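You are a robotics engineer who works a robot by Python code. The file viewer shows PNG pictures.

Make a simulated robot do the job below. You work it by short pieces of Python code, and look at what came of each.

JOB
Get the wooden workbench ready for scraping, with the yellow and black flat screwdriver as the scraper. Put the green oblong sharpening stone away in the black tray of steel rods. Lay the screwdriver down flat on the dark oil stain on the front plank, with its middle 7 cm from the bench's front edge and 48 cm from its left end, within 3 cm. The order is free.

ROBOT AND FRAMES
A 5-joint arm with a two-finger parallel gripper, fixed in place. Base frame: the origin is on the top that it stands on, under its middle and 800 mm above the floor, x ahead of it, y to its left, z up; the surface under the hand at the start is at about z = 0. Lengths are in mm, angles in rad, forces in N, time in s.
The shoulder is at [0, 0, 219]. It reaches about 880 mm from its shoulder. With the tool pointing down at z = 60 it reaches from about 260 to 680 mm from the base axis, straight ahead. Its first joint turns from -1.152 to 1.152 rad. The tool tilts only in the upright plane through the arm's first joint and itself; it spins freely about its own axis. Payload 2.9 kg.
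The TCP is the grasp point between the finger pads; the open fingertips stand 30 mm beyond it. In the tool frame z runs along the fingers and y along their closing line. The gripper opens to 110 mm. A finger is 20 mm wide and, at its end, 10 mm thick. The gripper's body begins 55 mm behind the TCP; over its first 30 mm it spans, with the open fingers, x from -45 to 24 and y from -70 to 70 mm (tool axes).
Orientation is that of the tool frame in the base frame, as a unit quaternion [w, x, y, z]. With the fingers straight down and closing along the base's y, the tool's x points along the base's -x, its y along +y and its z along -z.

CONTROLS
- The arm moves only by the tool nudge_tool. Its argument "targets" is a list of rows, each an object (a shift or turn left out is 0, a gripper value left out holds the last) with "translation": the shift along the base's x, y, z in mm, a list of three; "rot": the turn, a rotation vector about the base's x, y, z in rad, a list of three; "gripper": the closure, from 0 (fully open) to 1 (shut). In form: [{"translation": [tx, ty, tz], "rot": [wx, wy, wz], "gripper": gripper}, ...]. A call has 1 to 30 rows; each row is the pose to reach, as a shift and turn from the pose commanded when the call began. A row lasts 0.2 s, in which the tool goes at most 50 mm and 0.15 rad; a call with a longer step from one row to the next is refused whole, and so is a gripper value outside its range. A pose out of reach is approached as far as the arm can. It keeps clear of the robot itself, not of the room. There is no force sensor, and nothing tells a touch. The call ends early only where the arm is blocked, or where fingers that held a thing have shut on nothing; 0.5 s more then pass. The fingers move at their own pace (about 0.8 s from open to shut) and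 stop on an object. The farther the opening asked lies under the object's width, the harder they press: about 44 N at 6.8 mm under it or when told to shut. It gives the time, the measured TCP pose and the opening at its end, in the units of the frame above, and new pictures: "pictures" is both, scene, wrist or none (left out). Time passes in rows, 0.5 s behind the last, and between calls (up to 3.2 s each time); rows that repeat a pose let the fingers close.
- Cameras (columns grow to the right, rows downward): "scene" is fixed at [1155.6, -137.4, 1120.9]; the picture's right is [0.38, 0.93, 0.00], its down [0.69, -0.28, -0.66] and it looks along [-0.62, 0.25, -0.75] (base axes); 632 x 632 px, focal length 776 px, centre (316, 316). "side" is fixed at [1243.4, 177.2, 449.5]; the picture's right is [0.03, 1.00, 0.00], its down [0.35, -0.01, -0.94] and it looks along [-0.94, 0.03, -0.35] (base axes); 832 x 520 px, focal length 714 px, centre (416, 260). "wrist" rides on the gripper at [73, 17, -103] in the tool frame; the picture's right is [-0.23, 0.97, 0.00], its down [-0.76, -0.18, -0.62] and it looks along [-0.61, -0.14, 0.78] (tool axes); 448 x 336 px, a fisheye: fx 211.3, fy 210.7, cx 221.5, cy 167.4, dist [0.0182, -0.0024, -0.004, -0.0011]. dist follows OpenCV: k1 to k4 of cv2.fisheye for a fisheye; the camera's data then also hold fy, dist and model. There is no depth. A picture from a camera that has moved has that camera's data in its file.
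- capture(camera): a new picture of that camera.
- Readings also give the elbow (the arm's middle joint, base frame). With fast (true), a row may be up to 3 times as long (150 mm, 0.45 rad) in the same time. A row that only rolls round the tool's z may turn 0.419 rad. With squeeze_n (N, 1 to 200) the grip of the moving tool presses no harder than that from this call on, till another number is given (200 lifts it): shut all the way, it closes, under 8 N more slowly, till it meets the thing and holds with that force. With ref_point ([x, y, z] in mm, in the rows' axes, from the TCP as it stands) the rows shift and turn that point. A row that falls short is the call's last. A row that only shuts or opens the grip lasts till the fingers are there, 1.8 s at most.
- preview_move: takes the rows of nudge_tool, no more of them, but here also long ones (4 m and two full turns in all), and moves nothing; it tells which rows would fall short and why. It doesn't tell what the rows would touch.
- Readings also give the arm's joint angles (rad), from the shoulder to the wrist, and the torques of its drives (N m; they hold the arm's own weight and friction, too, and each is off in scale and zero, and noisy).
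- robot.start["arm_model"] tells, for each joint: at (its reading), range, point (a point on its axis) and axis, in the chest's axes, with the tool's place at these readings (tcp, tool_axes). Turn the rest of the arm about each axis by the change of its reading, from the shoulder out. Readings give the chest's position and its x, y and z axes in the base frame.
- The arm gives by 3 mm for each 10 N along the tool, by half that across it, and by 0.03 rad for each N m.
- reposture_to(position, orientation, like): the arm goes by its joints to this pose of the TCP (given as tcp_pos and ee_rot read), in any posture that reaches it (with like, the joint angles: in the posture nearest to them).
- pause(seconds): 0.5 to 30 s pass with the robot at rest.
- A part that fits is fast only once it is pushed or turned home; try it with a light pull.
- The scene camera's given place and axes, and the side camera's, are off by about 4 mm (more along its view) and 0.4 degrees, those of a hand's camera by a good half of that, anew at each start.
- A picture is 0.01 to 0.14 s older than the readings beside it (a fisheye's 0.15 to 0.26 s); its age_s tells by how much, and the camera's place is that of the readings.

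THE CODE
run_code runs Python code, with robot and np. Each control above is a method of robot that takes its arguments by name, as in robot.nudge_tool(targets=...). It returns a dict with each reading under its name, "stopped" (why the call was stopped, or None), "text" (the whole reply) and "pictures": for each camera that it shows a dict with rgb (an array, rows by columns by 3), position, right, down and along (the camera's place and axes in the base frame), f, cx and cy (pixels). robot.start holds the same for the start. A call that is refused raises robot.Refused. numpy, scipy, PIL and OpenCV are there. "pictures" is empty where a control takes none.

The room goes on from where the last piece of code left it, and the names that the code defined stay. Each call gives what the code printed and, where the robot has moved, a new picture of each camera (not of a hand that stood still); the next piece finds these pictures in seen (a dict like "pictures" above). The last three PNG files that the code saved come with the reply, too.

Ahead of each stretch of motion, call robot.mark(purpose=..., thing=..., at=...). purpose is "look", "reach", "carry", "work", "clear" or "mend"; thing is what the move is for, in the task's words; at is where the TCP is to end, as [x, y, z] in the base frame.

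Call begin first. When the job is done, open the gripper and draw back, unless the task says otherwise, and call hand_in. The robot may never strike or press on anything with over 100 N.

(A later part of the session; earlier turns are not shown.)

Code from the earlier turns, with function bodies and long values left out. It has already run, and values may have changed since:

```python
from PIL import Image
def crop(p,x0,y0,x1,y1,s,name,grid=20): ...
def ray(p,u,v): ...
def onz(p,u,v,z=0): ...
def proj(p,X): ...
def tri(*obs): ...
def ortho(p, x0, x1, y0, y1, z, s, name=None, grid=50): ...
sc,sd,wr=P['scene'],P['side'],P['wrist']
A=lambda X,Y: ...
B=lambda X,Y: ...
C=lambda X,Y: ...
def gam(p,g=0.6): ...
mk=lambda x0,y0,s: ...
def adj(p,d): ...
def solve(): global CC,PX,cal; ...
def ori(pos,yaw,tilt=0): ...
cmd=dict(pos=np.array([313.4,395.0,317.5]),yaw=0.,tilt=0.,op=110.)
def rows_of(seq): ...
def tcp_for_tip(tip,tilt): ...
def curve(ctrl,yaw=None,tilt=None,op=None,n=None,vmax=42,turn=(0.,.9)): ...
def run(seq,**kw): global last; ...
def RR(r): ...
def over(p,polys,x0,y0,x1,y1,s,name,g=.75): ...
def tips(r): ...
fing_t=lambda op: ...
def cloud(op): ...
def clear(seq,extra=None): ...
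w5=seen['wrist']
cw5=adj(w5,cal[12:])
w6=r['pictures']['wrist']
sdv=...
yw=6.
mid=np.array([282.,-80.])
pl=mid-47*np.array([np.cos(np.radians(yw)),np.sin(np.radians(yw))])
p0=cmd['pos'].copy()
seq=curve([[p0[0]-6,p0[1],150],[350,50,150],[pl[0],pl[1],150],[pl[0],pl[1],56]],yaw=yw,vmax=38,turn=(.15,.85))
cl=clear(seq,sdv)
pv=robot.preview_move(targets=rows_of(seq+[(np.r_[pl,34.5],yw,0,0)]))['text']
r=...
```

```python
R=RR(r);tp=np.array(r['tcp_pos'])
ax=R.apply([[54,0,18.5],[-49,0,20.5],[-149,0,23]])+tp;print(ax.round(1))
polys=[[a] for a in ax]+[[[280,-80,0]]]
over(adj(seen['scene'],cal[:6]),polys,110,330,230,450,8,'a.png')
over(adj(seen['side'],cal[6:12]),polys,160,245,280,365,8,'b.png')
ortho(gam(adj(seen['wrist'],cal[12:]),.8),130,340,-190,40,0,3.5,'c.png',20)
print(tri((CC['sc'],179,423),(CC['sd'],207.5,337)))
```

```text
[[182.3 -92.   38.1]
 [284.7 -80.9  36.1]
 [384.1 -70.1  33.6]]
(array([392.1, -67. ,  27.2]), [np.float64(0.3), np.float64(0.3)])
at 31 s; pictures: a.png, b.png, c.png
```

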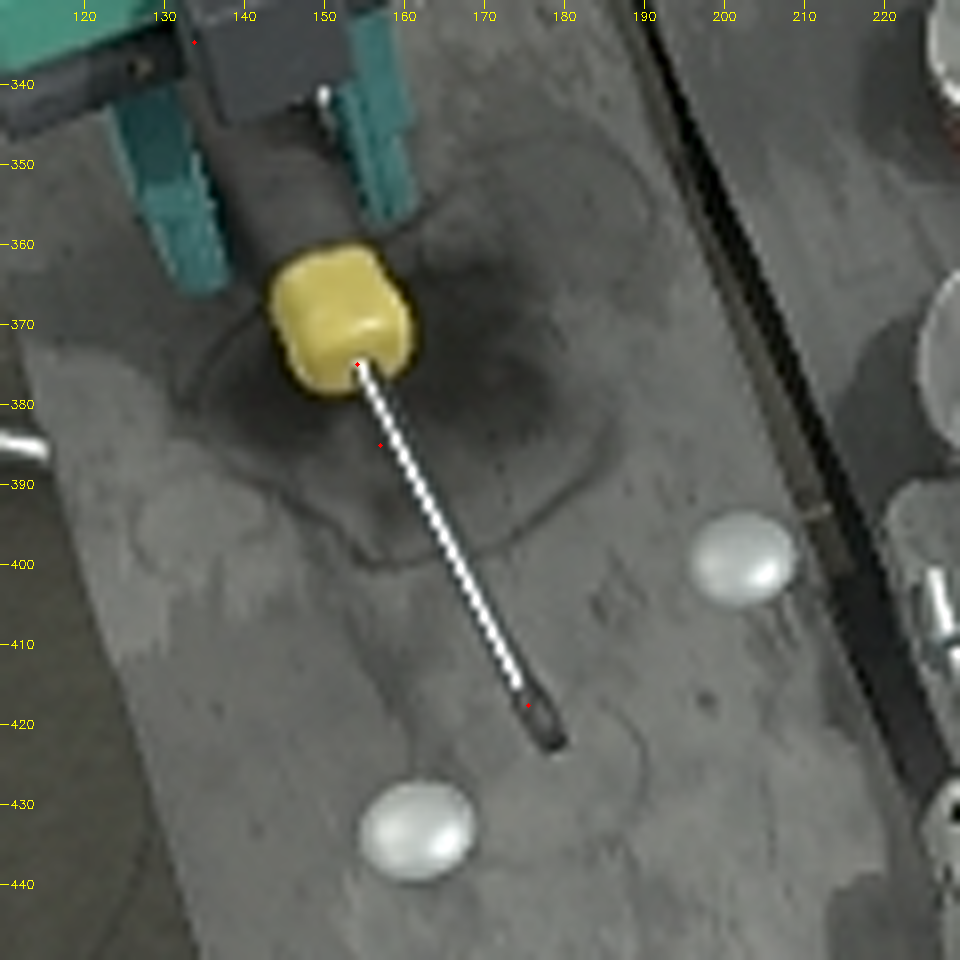

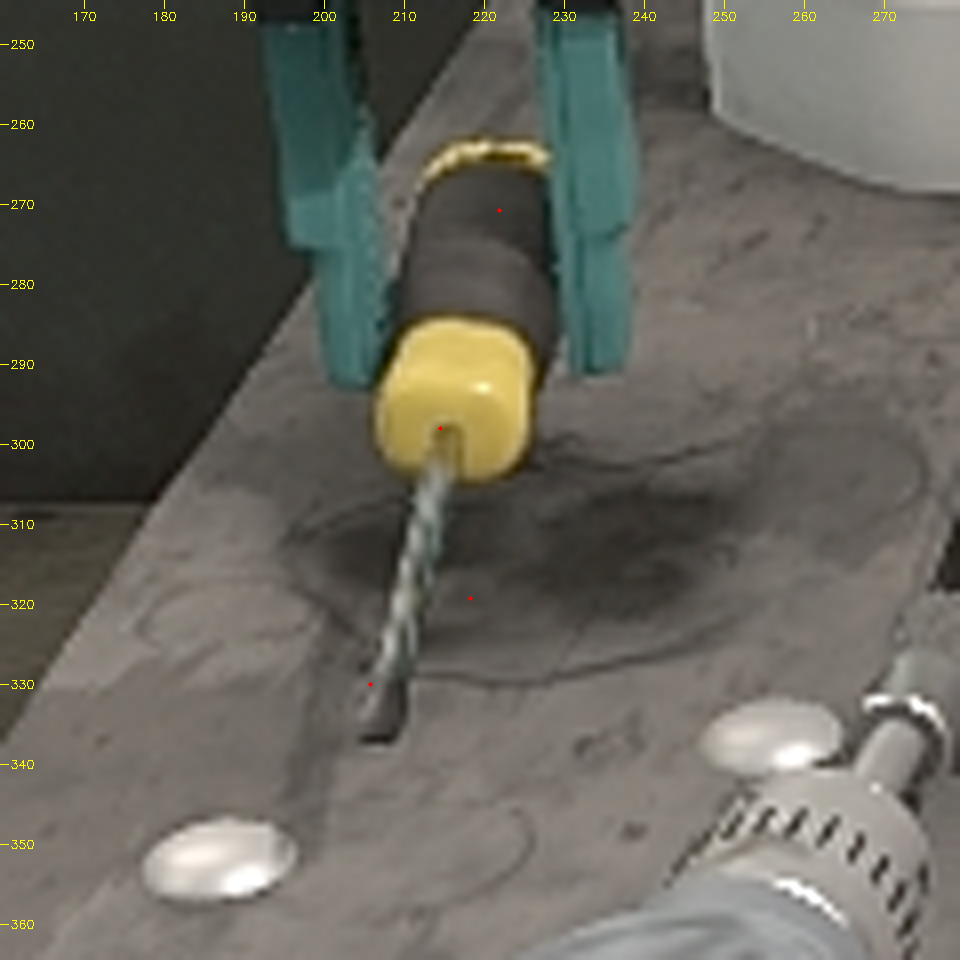

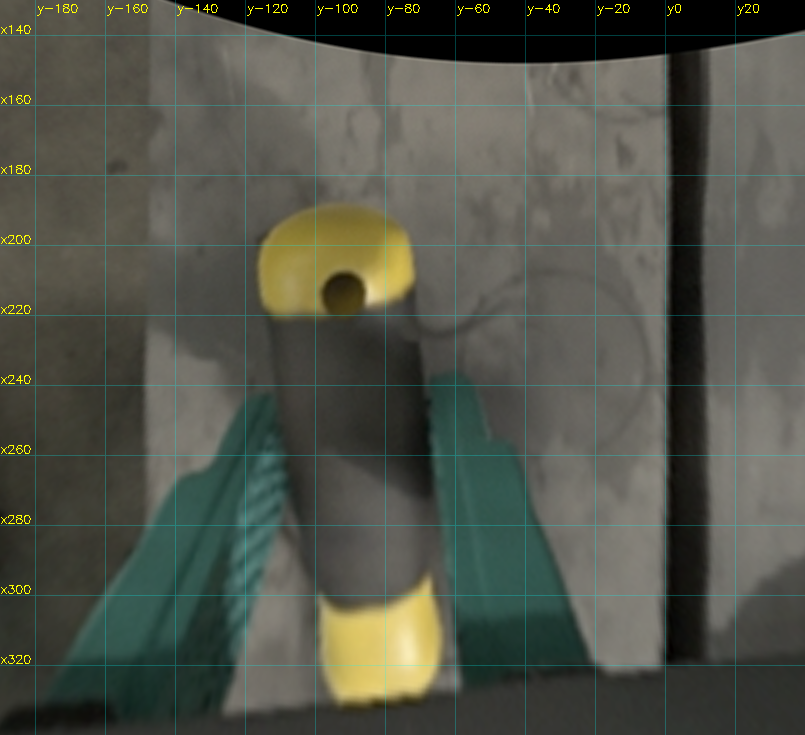

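```python
pl=np.array([233.3,-85.,34.3])
p0=cmd['pos'].copy()
seq=[(np.r_[p0[:2]+(pl-p0)[:2]*a,p0[2]+(pl-p0)[2]*b],yw,0,0) for a,b in((.6,.4),(1,.8),(1,1))]
pv=robot.preview_move(targets=rows_of(seq))['text'];print(pv)
if pv.startswith('every row'):
    robot.mark(purpose='carry',thing='yellow and black flat screwdriver',at=pl.tolist())
    r=run(seq)
    if r['stopped'] is None and r['tcp_pos'][2]<37:
        robot.mark(purpose='clear',thing='yellow and black flat screwdriver',at=pl.tolist())
        r=run([(pl,yw,0,52)],pictures='wrist')
```

```text
every row is in reach
stopped: None
time_s: 31.6
tcp_pos: [234.3, -86.0, 34.8]
ee_rot: [-0.001, -0.054, 0.999, 0.001]
opening: 32.7
joint angles: [0.351, 0.223, 0.0, 2.56, 0.0, 0.358, -0.457]
joint torques: [-0.28, -6.74, -0.56, -2.9, -0.15, -0.24, 0.02]
elbow: [96.5, -36.9, 541.5]
joints allow a turn about the tool's z of: [3.316, -2.443]
chest position: [0.3, 0.2, 219.1]
chest axes: [[1.0, 0.0, 0.0], [0.0, 1.0, 0.0], [0.0, 0.0, 1.0]]
cmd {'pos': array([233.3, -85. ,  34.3]), 'yaw': 6.0, 'tilt': 0, 'op': 0}
stopped: None
time_s: 32.2
tcp_pos: [233.2, -85.8, 32.8]
ee_rot: [0.0, -0.054, 0.999, 0.001]
opening: 51.7
joint angles: [0.351, 0.229, 0.0, 2.56, 0.0, 0.354, -0.457]
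joint torques: [-0.07, -7.37, -0.35, -2.53, -0.19, -0.02, -0.05]
elbow: [98.6, -35.3, 546.4]
joints allow a turn about the tool's z of: [3.316, -2.443]
chest position: [0.3, 0.2, 219.1]
chest axes: [[1.0, 0.0, 0.0], [0.0, 1.0, 0.0], [0.0, 0.0, 1.0]]
cmd {'pos': array([233.3, -85. ,  34.3]), 'yaw': 6.0, 'tilt': 0, 'op': 52}
at 32 s; pictures: scene, wrist, side
```

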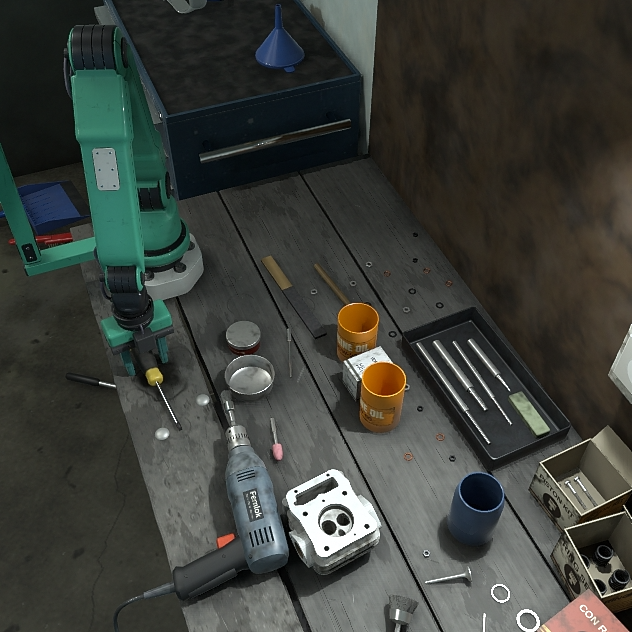

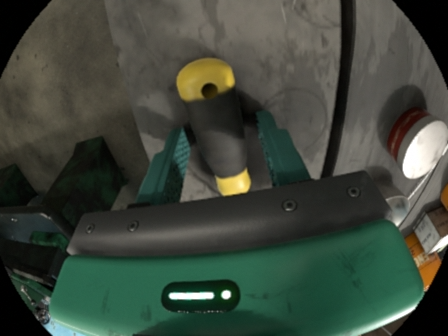

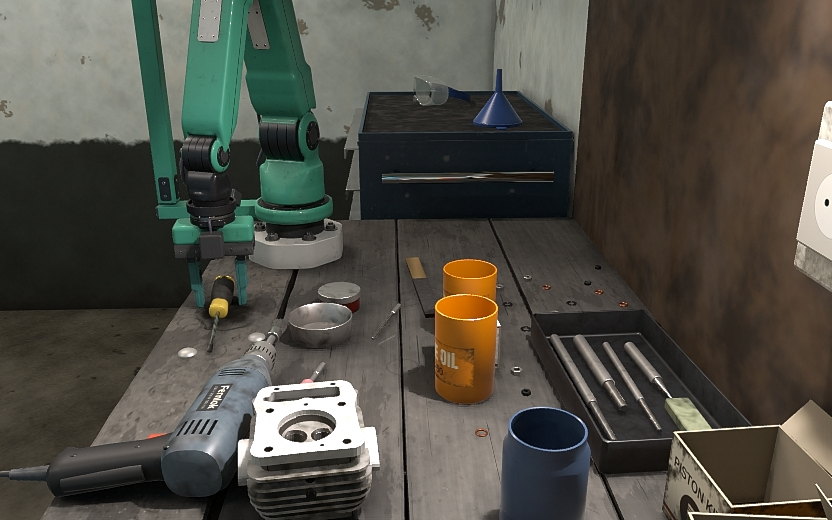

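```python
before=seen['side']
p0=cmd['pos'].copy();end=[275,-45,210]
seq=curve([[p0[0]+2,p0[1],140],end],op=110,turn=(.05,.9))
robot.mark(purpose='clear',thing='yellow and black flat screwdriver',at=[275.,-45.,210.])
r=run(seq)
```

```text
stopped: None
time_s: 34.5
tcp_pos: [274.3, -43.9, 208.9]
ee_rot: [0.003, -0.053, 0.999, 0.0]
opening: 108.7
joint angles: [0.157, -0.175, 0.0, 2.281, 0.0, 1.031, -0.264]
joint torques: [0.54, -4.98, 0.17, -5.45, -0.12, -0.1, -0.09]
elbow: [-29.3, 5.6, 558.1]
joints allow a turn about the tool's z of: [3.142, -2.618]
chest position: [0.3, 0.2, 219.1]
chest axes: [[1.0, 0.0, 0.0], [0.0, 1.0, 0.0], [0.0, 0.0, 1.0]]
cmd {'pos': array([275., -45., 210.]), 'yaw': np.float64(6.0), 'tilt': np.float64(0.0), 'op': np.float64(110.0)}
at 34 s; pictures: scene, wrist, side
```

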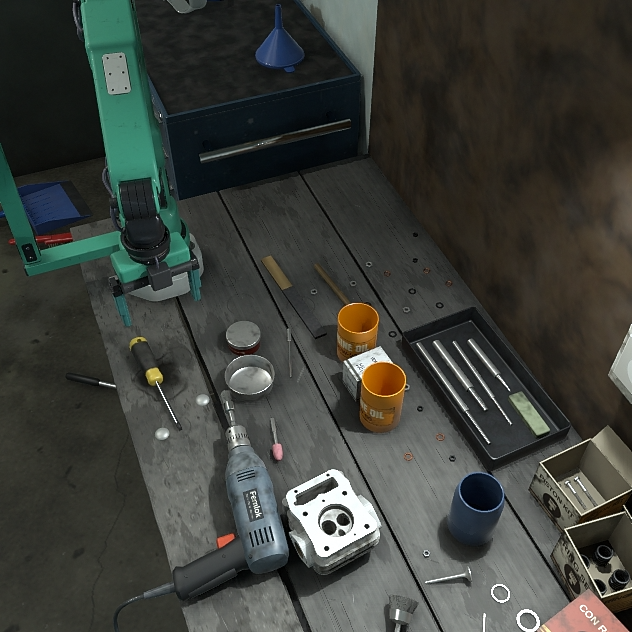

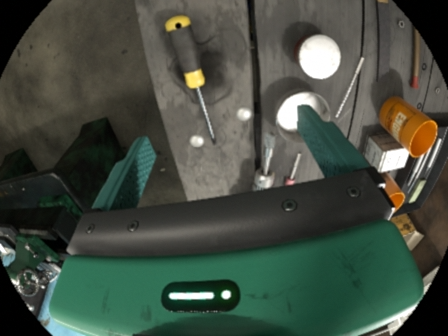

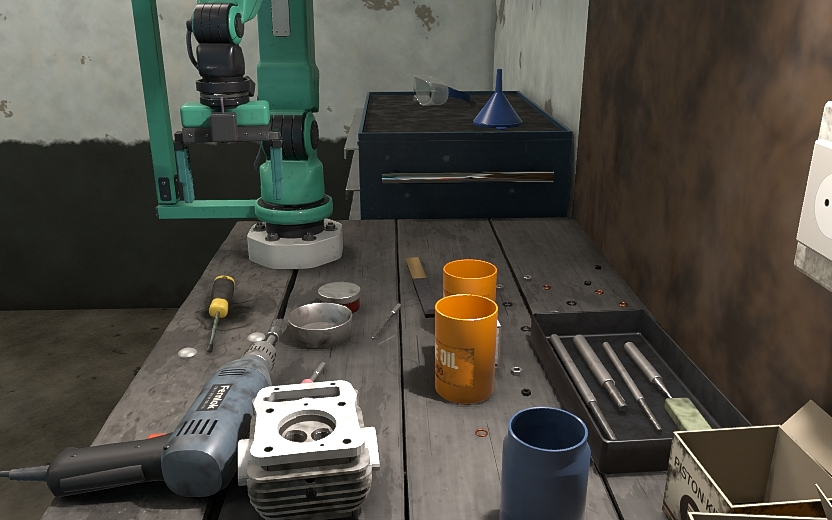

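```python
cs=adj(seen['scene'],cal[:6]);cd=adj(seen['side'],cal[6:12]);cw=adj(seen['wrist'],cal[12:])
ortho(gam(cs),150,430,-190,40,12,3.3,'a.png',20)
ortho(gam(cw,.8),150,430,-190,40,12,3.3,'b.png',20)
d=np.abs(seen['scene']['rgb'].astype(int)-sc['rgb'].astype(int)).max(-1)
Image.fromarray(np.hstack([np.clip(d*3,0,255).astype(np.uint8)[...,None].repeat(3,-1),seen['scene']['rgb']])).save('c.png')
print('tip',tri((cs,180.5,429),(cd,209.5,351)))
```

```text
tip (array([390.2, -66.8,   5.8]), [np.float64(0.0), np.float64(0.0)])
at 34 s; pictures: a.png, b.png, c.png
```

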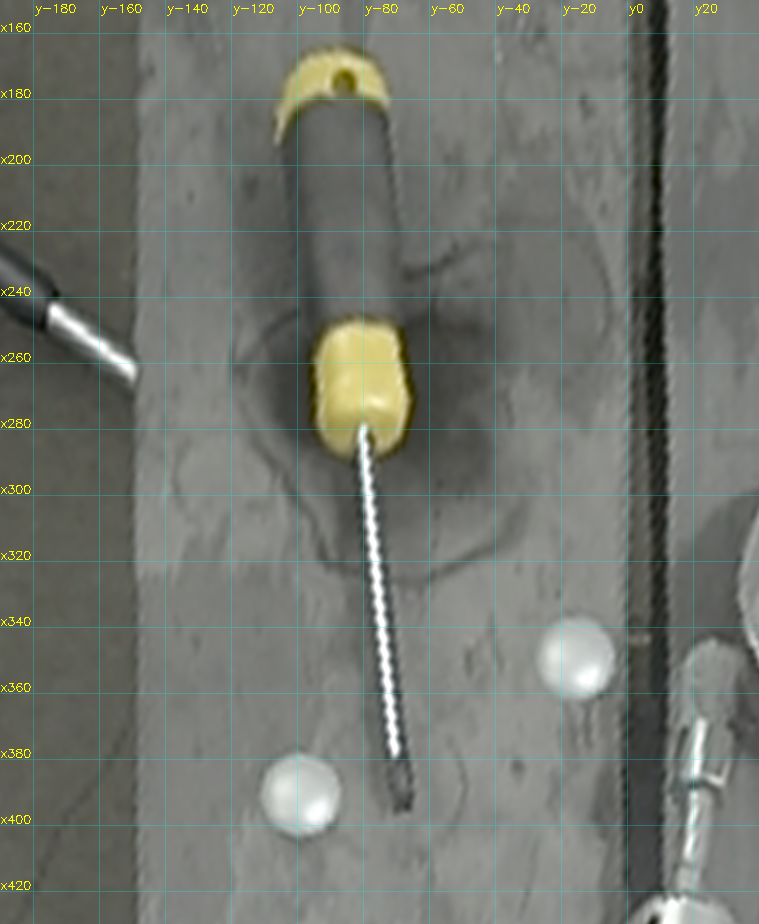

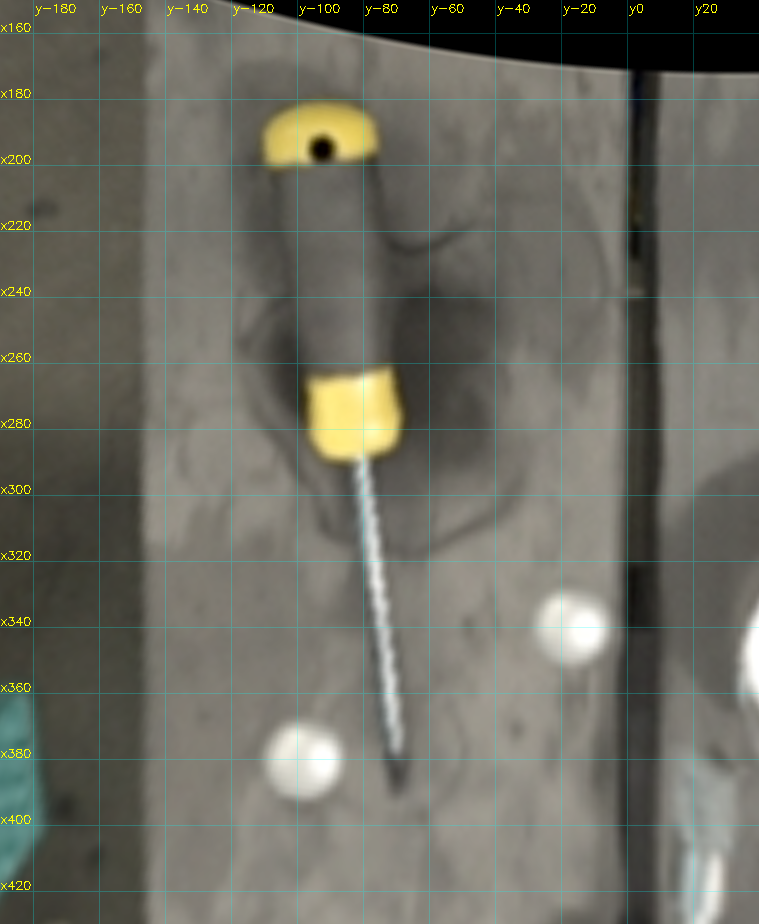

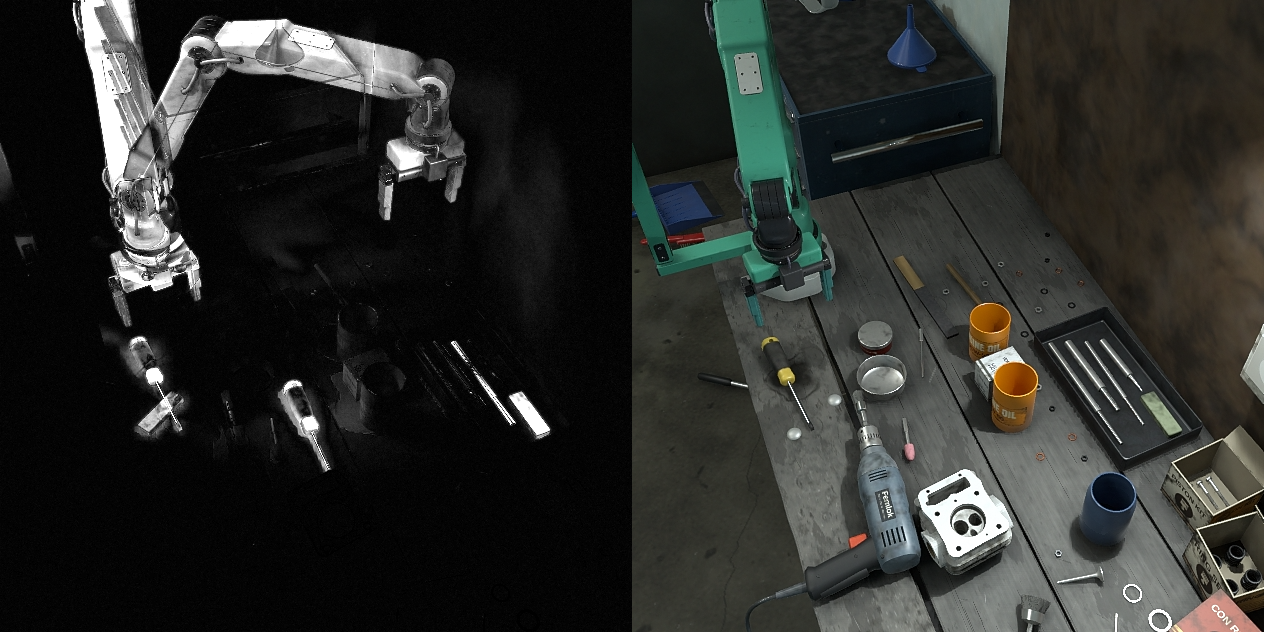

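Request:
hand_in()

```text
Handed in.
```

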